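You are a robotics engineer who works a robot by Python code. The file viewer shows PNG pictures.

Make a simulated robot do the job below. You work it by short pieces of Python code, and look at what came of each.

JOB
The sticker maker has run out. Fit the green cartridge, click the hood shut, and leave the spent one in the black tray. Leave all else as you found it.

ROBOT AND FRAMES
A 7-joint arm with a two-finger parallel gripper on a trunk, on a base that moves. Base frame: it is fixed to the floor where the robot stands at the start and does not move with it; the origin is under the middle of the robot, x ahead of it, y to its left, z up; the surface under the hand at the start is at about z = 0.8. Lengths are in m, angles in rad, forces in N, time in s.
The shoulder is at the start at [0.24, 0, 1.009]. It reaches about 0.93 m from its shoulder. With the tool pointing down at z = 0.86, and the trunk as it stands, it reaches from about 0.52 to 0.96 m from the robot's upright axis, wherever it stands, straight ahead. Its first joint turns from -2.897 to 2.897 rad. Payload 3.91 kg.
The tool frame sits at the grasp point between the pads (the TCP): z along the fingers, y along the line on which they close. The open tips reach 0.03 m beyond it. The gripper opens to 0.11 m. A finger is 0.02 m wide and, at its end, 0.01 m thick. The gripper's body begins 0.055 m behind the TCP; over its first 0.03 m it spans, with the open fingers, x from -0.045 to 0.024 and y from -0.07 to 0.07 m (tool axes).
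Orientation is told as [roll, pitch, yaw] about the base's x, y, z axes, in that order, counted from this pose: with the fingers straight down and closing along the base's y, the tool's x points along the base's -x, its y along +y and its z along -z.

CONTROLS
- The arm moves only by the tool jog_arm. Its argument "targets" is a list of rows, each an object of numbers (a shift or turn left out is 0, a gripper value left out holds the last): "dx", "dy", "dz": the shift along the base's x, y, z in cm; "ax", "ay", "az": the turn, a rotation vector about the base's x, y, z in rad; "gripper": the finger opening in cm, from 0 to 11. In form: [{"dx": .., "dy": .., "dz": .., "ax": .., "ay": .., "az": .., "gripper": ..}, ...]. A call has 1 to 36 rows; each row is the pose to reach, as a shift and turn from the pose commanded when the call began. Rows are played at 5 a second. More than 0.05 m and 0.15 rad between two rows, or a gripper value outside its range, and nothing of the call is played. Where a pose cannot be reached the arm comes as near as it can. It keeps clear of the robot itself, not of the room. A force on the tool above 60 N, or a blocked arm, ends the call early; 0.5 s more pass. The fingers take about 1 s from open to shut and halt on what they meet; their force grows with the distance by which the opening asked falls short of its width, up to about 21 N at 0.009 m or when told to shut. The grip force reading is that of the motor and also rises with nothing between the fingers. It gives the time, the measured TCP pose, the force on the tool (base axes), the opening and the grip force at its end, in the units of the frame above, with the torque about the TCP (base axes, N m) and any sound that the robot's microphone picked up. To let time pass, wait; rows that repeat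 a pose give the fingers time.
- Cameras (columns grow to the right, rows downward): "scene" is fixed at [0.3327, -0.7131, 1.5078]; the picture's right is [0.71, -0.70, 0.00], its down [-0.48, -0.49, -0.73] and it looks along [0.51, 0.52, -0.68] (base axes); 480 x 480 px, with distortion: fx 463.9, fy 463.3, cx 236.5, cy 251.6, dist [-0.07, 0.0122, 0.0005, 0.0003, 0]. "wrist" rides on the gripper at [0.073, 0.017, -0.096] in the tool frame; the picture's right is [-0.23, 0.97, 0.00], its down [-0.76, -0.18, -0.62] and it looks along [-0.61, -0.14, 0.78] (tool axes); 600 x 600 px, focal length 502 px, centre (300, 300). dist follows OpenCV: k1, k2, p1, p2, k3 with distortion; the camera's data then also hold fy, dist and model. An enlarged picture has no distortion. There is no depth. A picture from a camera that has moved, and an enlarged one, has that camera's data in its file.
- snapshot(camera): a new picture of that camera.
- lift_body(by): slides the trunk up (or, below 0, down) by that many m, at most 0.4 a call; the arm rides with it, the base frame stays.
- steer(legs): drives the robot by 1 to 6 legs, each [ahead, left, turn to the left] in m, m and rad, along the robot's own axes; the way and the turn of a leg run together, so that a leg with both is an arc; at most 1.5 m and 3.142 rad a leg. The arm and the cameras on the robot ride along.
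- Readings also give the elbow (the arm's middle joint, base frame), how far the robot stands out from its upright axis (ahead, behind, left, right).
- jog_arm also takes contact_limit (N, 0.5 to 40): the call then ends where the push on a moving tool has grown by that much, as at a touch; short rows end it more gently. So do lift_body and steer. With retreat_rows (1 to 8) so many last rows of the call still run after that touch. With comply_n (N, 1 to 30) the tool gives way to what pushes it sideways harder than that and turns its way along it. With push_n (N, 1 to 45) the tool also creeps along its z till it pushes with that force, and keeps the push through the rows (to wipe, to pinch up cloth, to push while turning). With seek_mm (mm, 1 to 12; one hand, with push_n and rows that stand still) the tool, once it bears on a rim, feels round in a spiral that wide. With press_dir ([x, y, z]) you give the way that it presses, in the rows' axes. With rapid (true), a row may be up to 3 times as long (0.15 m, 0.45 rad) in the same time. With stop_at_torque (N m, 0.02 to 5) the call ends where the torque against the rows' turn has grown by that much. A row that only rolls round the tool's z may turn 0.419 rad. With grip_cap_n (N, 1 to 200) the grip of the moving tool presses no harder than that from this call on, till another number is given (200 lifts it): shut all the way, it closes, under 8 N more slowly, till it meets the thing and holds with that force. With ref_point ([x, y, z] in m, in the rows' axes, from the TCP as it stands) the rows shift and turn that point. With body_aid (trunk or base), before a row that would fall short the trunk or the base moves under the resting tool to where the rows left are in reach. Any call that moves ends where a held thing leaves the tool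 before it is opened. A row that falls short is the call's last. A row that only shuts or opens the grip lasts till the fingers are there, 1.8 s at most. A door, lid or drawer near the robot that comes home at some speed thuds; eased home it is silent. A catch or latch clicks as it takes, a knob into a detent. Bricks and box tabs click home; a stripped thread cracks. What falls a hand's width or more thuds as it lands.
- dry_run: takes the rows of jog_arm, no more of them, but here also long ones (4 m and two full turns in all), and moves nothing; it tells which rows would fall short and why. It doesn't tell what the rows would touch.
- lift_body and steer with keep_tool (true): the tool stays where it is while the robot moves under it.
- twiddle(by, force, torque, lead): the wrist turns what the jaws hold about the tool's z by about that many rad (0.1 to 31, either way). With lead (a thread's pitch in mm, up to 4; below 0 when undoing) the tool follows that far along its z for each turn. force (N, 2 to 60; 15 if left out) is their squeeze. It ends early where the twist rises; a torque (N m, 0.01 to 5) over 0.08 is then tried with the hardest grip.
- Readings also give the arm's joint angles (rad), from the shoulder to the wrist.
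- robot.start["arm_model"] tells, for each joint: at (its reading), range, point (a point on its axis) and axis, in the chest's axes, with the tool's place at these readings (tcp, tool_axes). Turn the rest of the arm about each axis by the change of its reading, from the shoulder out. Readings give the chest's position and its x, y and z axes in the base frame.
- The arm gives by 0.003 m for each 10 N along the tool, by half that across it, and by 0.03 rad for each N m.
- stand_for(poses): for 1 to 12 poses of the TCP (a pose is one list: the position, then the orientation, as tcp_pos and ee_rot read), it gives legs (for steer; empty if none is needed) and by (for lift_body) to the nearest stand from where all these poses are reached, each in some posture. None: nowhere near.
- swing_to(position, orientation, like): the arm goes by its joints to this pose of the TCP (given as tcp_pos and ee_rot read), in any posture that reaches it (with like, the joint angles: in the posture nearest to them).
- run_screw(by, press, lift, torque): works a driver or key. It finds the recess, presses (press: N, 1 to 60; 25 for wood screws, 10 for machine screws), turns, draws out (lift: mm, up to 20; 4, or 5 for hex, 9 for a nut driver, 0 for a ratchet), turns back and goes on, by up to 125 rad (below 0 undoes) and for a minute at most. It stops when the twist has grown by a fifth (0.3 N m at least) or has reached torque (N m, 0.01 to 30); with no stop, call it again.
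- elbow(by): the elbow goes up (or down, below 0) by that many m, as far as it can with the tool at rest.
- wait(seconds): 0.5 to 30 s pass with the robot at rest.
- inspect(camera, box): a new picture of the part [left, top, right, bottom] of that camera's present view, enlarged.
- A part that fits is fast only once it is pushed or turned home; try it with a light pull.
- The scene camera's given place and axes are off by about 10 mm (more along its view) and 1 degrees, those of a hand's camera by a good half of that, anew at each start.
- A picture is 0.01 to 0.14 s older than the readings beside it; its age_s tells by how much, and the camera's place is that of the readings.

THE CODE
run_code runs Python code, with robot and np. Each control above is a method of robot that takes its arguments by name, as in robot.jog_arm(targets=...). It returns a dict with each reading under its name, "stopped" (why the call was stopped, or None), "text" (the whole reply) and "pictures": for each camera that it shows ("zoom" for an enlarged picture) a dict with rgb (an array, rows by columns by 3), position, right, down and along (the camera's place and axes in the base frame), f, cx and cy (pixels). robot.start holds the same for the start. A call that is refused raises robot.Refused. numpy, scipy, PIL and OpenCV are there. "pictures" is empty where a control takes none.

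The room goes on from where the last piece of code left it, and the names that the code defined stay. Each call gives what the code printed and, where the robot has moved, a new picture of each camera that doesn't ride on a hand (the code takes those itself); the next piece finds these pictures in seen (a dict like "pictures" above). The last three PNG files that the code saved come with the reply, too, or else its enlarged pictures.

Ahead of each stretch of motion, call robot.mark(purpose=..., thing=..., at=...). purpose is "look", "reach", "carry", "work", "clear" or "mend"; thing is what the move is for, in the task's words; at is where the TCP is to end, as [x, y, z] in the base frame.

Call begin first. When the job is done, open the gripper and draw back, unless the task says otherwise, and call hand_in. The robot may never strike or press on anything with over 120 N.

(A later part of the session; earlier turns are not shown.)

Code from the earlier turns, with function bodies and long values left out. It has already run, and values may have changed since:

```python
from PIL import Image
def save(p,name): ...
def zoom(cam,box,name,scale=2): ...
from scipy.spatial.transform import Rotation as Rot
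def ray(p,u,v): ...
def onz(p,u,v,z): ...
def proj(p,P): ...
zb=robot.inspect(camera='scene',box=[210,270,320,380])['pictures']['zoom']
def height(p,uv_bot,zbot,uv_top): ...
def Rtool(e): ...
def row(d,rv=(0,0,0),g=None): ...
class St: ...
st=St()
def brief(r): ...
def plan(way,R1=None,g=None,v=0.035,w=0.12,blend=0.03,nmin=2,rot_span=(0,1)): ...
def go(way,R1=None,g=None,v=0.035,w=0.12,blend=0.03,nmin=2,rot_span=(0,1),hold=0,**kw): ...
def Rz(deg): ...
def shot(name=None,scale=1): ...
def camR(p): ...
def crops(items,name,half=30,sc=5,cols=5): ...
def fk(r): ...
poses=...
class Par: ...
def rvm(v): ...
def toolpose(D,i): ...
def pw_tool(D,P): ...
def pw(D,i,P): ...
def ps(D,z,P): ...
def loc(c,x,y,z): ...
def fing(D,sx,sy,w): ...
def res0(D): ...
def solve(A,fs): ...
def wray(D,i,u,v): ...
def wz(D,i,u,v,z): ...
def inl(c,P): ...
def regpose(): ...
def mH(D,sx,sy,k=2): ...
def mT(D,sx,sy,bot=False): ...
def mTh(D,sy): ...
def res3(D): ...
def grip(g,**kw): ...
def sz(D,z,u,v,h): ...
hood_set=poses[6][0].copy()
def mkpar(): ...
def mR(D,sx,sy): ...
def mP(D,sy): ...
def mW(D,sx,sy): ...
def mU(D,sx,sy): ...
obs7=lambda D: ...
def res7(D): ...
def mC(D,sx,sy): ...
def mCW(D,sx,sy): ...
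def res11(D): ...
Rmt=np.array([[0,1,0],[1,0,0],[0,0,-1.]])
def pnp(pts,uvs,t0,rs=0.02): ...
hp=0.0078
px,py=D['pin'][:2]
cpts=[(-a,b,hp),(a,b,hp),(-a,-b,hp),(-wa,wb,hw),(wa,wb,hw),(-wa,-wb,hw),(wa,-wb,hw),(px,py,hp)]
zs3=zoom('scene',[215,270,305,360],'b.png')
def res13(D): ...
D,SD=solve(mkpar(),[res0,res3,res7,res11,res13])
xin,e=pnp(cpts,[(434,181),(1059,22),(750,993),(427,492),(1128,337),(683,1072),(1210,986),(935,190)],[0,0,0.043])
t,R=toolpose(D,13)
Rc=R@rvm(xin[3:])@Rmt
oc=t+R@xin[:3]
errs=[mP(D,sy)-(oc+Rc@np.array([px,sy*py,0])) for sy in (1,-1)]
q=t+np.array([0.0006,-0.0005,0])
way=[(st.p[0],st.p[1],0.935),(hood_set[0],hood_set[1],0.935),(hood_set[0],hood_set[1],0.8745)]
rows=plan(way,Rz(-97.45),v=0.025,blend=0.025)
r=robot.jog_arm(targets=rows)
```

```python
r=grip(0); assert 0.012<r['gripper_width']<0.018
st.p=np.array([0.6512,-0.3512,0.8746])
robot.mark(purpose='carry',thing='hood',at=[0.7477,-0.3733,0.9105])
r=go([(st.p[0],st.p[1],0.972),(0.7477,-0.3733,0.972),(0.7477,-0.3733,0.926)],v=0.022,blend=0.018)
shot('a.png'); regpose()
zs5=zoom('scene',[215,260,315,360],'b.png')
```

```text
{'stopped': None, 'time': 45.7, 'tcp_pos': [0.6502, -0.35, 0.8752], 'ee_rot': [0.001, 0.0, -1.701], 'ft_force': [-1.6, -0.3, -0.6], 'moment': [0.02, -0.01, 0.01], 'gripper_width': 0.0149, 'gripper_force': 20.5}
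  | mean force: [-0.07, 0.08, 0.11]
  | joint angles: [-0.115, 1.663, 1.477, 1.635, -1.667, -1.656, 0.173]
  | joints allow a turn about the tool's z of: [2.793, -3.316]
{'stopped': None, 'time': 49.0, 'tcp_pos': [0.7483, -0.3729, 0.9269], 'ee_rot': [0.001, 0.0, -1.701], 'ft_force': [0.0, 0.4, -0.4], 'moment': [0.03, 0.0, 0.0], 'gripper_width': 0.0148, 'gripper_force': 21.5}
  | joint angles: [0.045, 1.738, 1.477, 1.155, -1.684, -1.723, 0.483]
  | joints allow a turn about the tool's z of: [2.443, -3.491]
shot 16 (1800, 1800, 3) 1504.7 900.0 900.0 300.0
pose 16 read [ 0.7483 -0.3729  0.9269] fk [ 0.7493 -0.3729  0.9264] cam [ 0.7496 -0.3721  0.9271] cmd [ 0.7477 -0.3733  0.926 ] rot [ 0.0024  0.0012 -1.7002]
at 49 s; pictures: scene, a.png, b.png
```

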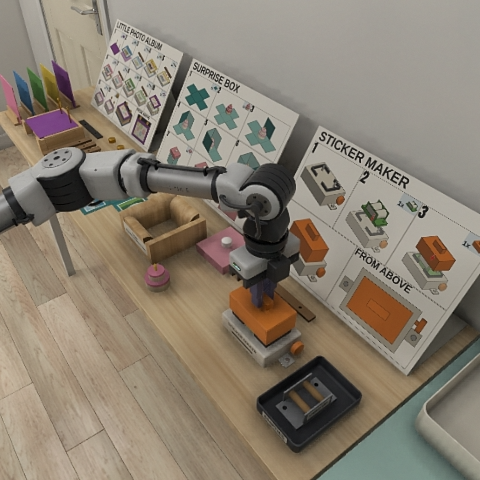

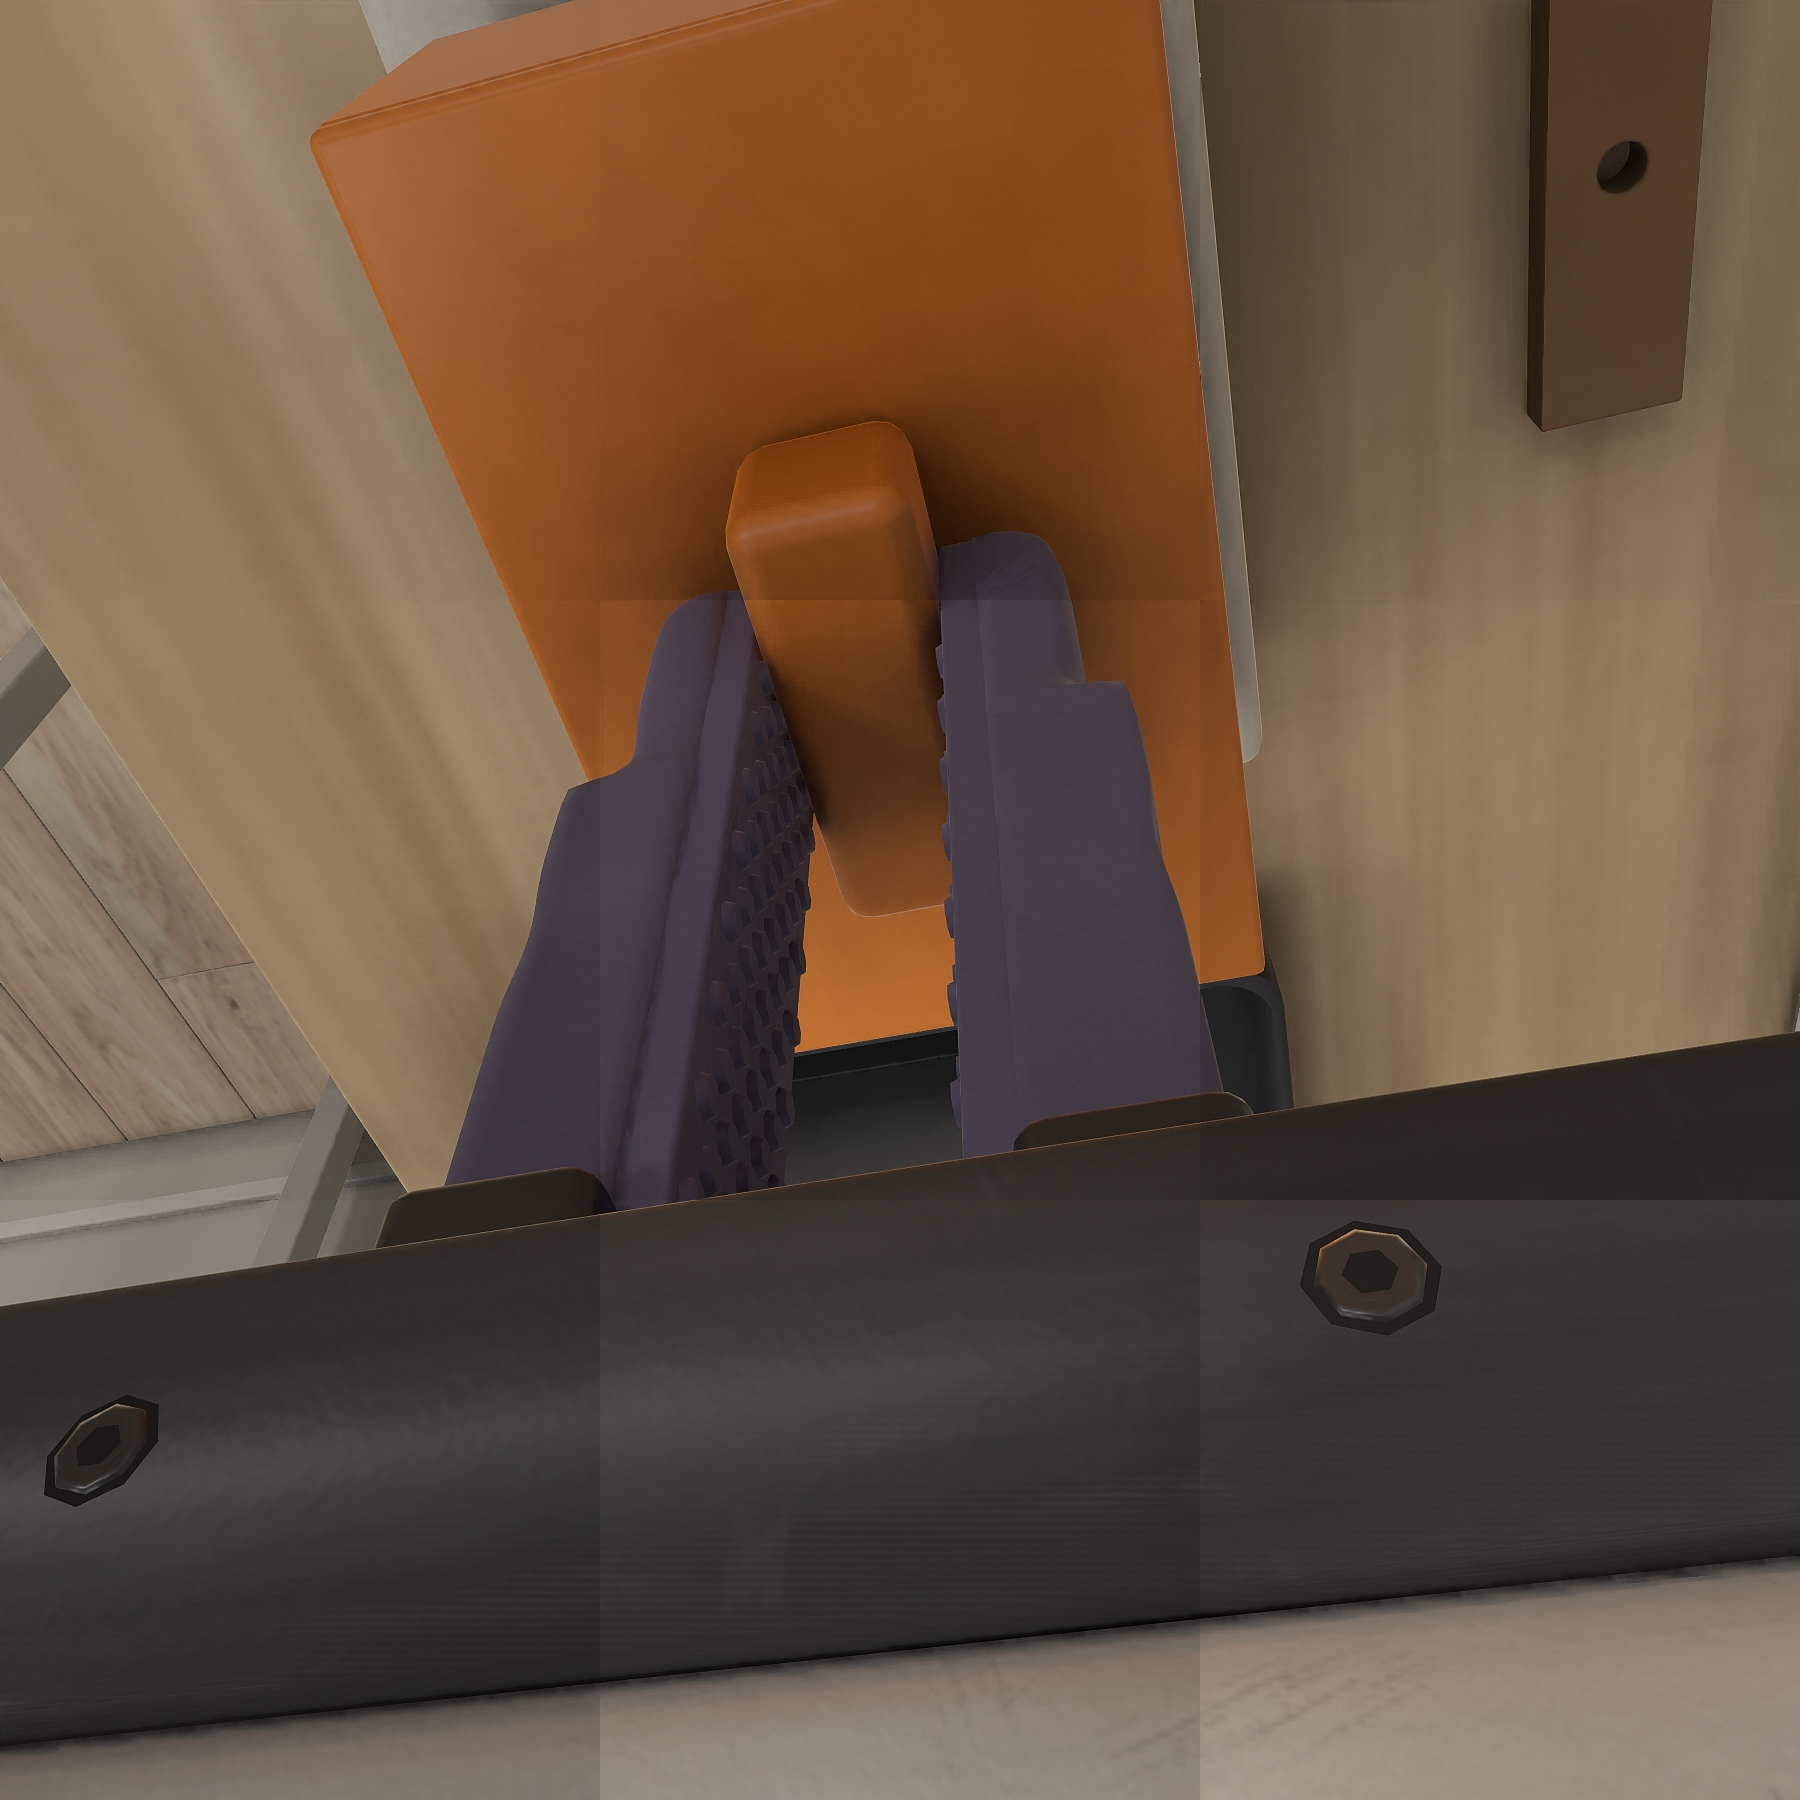

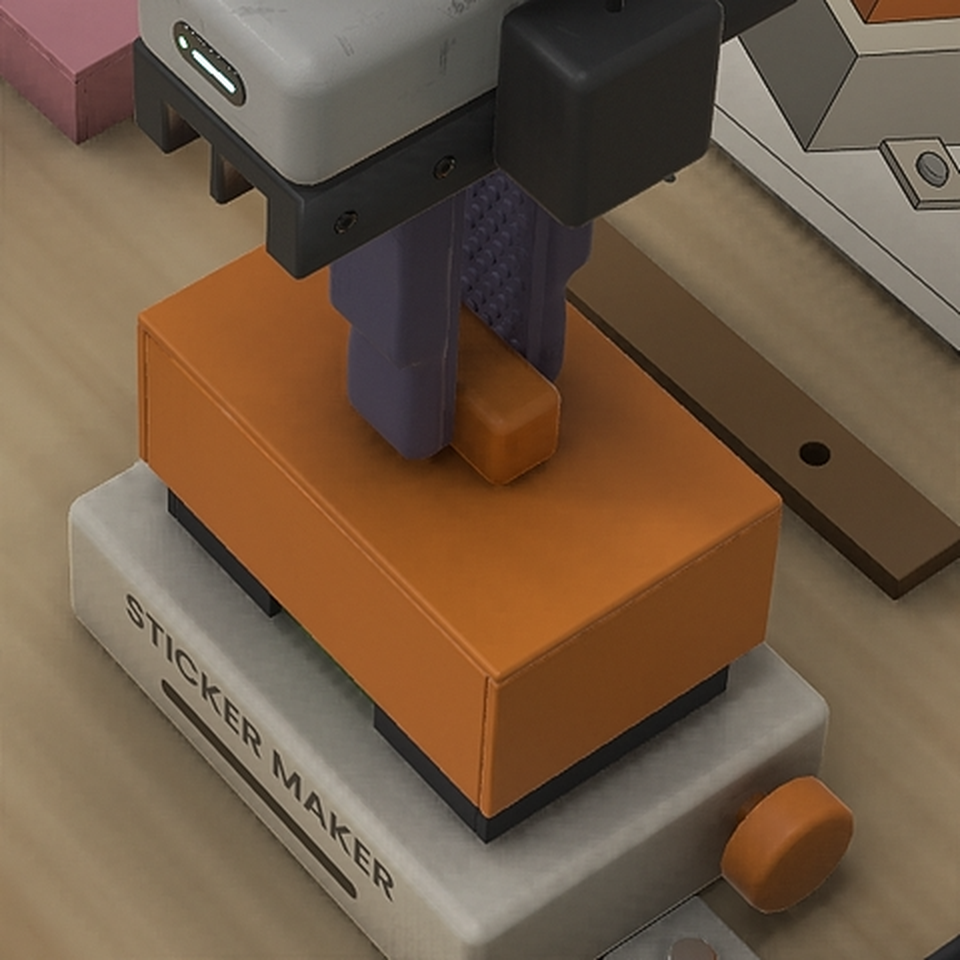

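```python
def res16(D):
    o=[]
    for P,uv in [(mTh(D,-1),(1622.5,166.5)),(mT(D,-1,-1),(1542,432)),(mT(D,1,-1),(1682,400)),(mT(D,-1,-1,True),(1527,414))]:
        o+=list((pw(D,16,P)-uv)/2)
    # base side edges, against the same edges in shot 3
    for a,b in [((1228,384),(1253,330)),((374,37),(351,45))]:
        o.append((inl(D['b'],wz(D,16,*a,0.833))[0]-inl(D['b'],wz(D,3,*b,0.833))[0])/0.0003)
    return o
D,SD=solve(mkpar(),[res0,res3,res7,res11,res13,res16]); print(np.round(res16(D),1),D['e16'])
ha,hb=D['hood'][:2]; hh=D['hood'][2]-D['hood'][3]
xh,e=pnp([(-ha,hb,hh),(-ha,hb,0),(ha,-hb,hh)],[(306,140),(434,39),(1266,972)],[0,0,0.0745],rs=0.004); print(xh,e)
t,R=toolpose(D,16); oh=t+R@xh[:3]; print(t,oh,Rot.from_matrix(R@rvm(xh[3:])@Rmt).as_euler('xyz'),D['m'],D['b'])
```

```text
[-0.1  0.3 -0.  -0.2 -0.3 -0.2 -0.   0.2 -0.5  0.2] [-0.0004 -0.0004 -0.0001 -0.0002  0.0008 -0.0003]
[ 0.0004  0.0002  0.0759 -0.0007  0.0048 -0.0035] [ 0.5 -1.2 -0.4  1.1 -0.2  0.5]
[ 0.7486 -0.373   0.9267] [ 0.749  -0.3726  0.8508] [ 0.0057 -0.0024 -0.1262] [ 0.748  -0.3732 -0.1293] [ 0.7479 -0.3733 -0.1316]
at 49 s; pictures: none, as the robot has not moved
```

```python
st.p=t.copy(); q=t+np.array([-0.0009,-0.0005,0])
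robot.mark(purpose='work',thing='hood',at=[q[0],q[1],0.9105])
r=go([(q[0],q[1],0.923),(q[0],q[1],0.905)],Rot.from_euler('z',-0.002)*st.R,v=0.003,blend=0.002,contact_limit=10)
shot('a.png'); regpose(); Image.open('a.png').resize((900,900)).save('a.png')
zs6=zoom('scene',[215,260,315,360],'b.png')
```

```text
{'stopped': "stopped in row 10: the force on the tool changed by as much as was asked; the commanded pose now lies on the row's line, as far along as the tool got", 'time': 51.7, 'tcp_pos': [0.7481, -0.3728, 0.9119], 'ee_rot': [0.003, 0.0, -1.701], 'ft_force': [1.0, 0.7, 2.9], 'moment': [0.02, -0.03, 0.04], 'gripper_width': 0.0148, 'gripper_force': 21.0}
  | joint angles: [0.042, 1.712, 1.478, 1.173, -1.665, -1.707, 0.473]
  | joints allow a turn about the tool's z of: [2.443, -3.491]
  | heard: snap
  | stopped in row 10: the force on the tool changed by as much as was asked; the commanded pose now lies on the row's line, as far along as the tool got
shot 17 (1800, 1800, 3) 1504.7 900.0 900.0 300.0
pose 17 read [ 0.7481 -0.3728  0.9119] fk [ 0.7474 -0.3751  0.9119] cam [ 0.7489 -0.3722  0.911 ] cmd [ 0.7481 -0.3728  0.9119] rot [ 0.0033 -0.     -1.7006]
at 52 s; pictures: scene, a.png, b.png
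```

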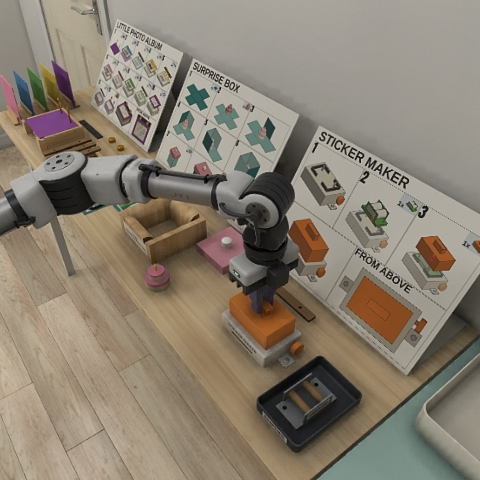

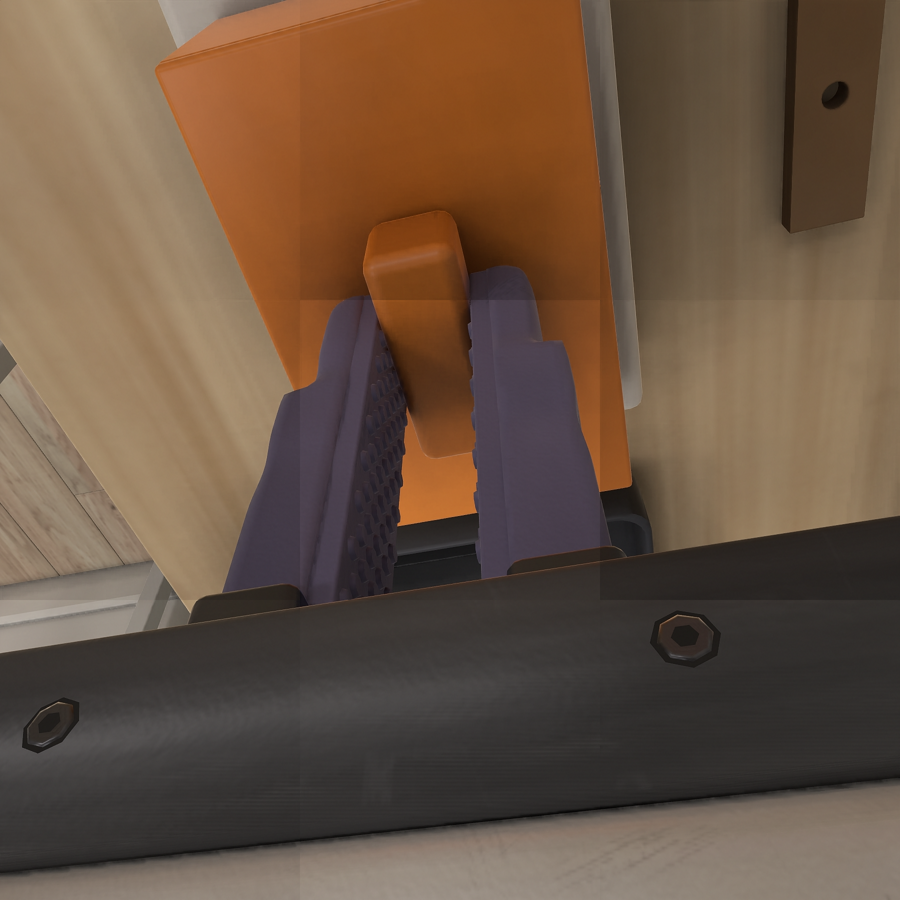

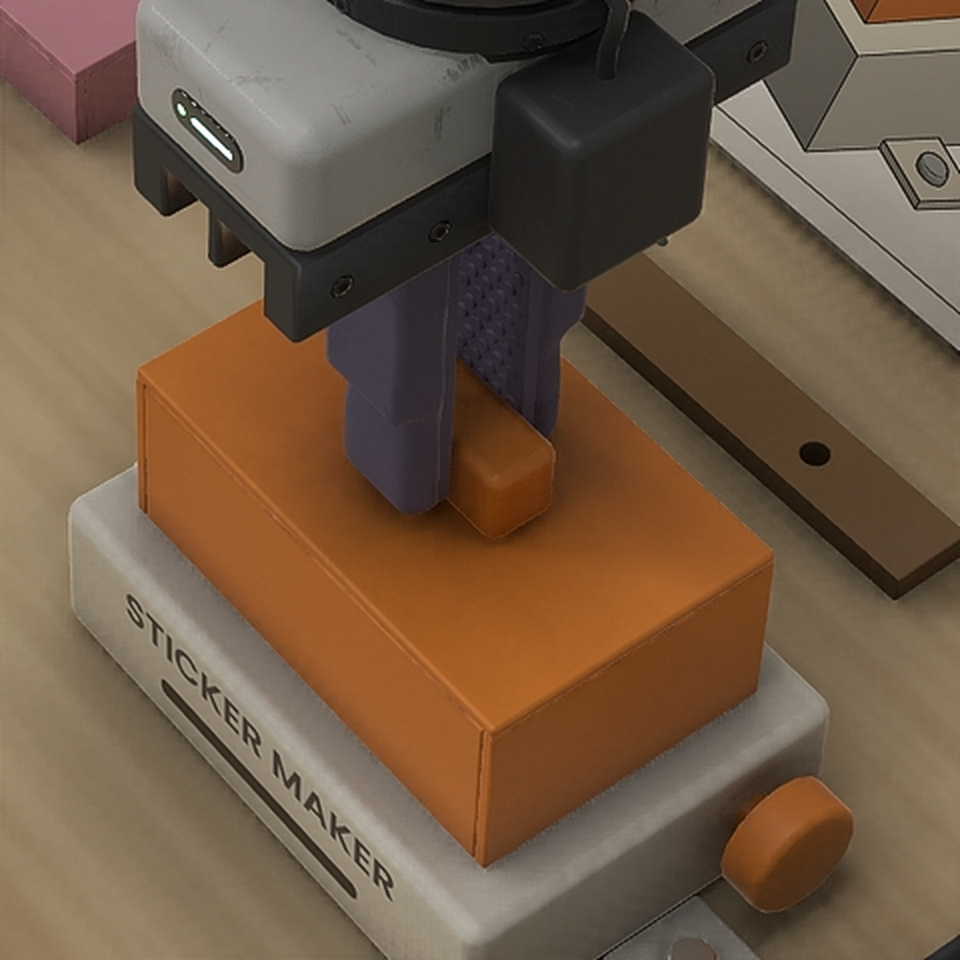

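```python
r=robot.jog_arm(targets=[{'dz':0.05},{'dz':0.1},{'dz':0.15},{'dz':0.15},{'dz':0.15}]); st.last=r; brief(r); st.p=st.p+[0,0,0.0015]
```

```text
{'stopped': None, 'time': 52.7, 'tcp_pos': [0.7481, -0.3728, 0.9119], 'ee_rot': [0.003, 0.0, -1.701], 'ft_force': [0.2, 1.2, -2.3], 'moment': [0.04, -0.05, 0.07], 'gripper_width': 0.0148, 'gripper_force': 20.9}
  | mean force: [0.27, 0.99, -1.82]
  | joint angles: [0.042, 1.712, 1.478, 1.173, -1.663, -1.709, 0.473]
  | joints allow a turn about the tool's z of: [2.443, -3.491]
at 53 s; pictures: scene
```

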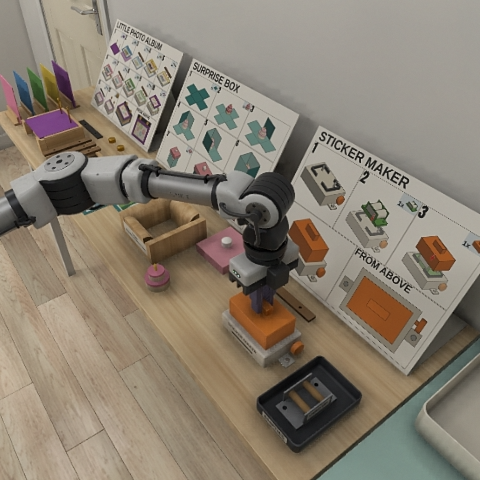

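```python
robot.mark(purpose='clear',thing='hood',at=[0.68,-0.33,1.02])
r=grip(4.5)
r=go([(st.p[0],st.p[1],0.98),(0.68,-0.33,1.02)],g=8,v=0.03,blend=0.03)
zf=zoom('scene',[120,190,400,470],'a.png')
zf2=robot.inspect(camera='scene',box=[210,270,320,380])['pictures']['zoom']
Image.fromarray(np.hstack([zb['rgb'],zf2['rgb']])).save('b.png')
```

```text
{'stopped': None, 'time': 53.7, 'tcp_pos': [0.7476, -0.3734, 0.9132], 'ee_rot': [0.003, 0.0, -1.701], 'ft_force': [0.6, 0.2, -0.3], 'moment': [-0.03, 0.0, -0.01], 'gripper_width': 0.0448, 'gripper_force': 0.1}
  | mean force: [0.14, 0.4, -1.31]
  | joint angles: [0.042, 1.714, 1.477, 1.171, -1.665, -1.71, 0.473]
  | joints allow a turn about the tool's z of: [2.443, -3.491]
{'stopped': None, 'time': 55.5, 'tcp_pos': [0.6813, -0.3319, 1.019], 'ee_rot': [0.004, -0.001, -1.699], 'ft_force': [0.1, 0.6, -0.3], 'moment': [0.0, -0.01, 0.0], 'gripper_width': 0.0803, 'gripper_force': 0.0}
  | joint angles: [-0.103, 1.847, 1.319, 1.428, -1.813, -1.848, 0.305]
  | joints allow a turn about the tool's z of: [2.618, -3.316]
at 56 s; pictures: scene, a.png, b.png
```

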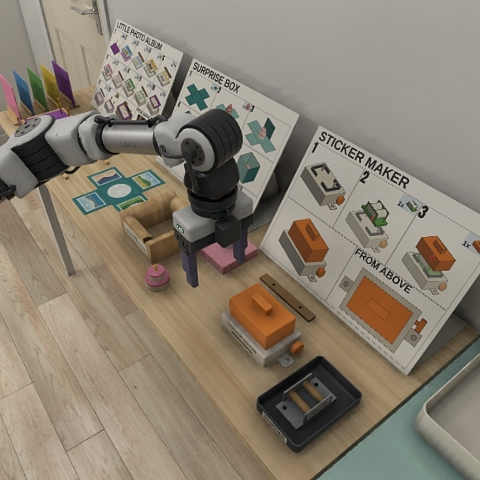

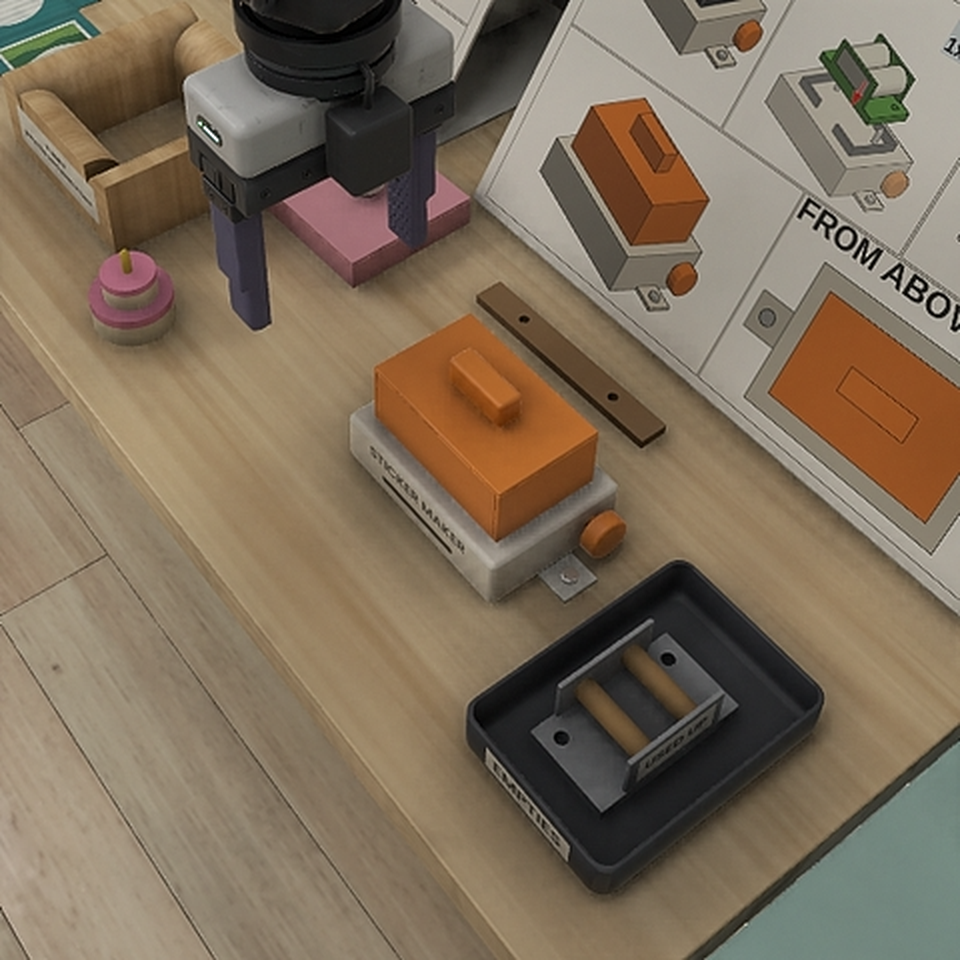

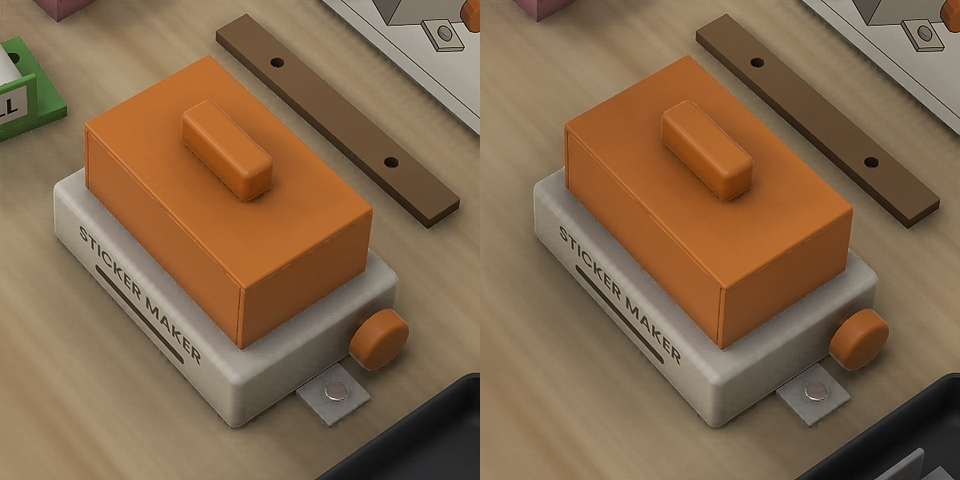

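Request:
hand_in()

```text
Handed in.
```

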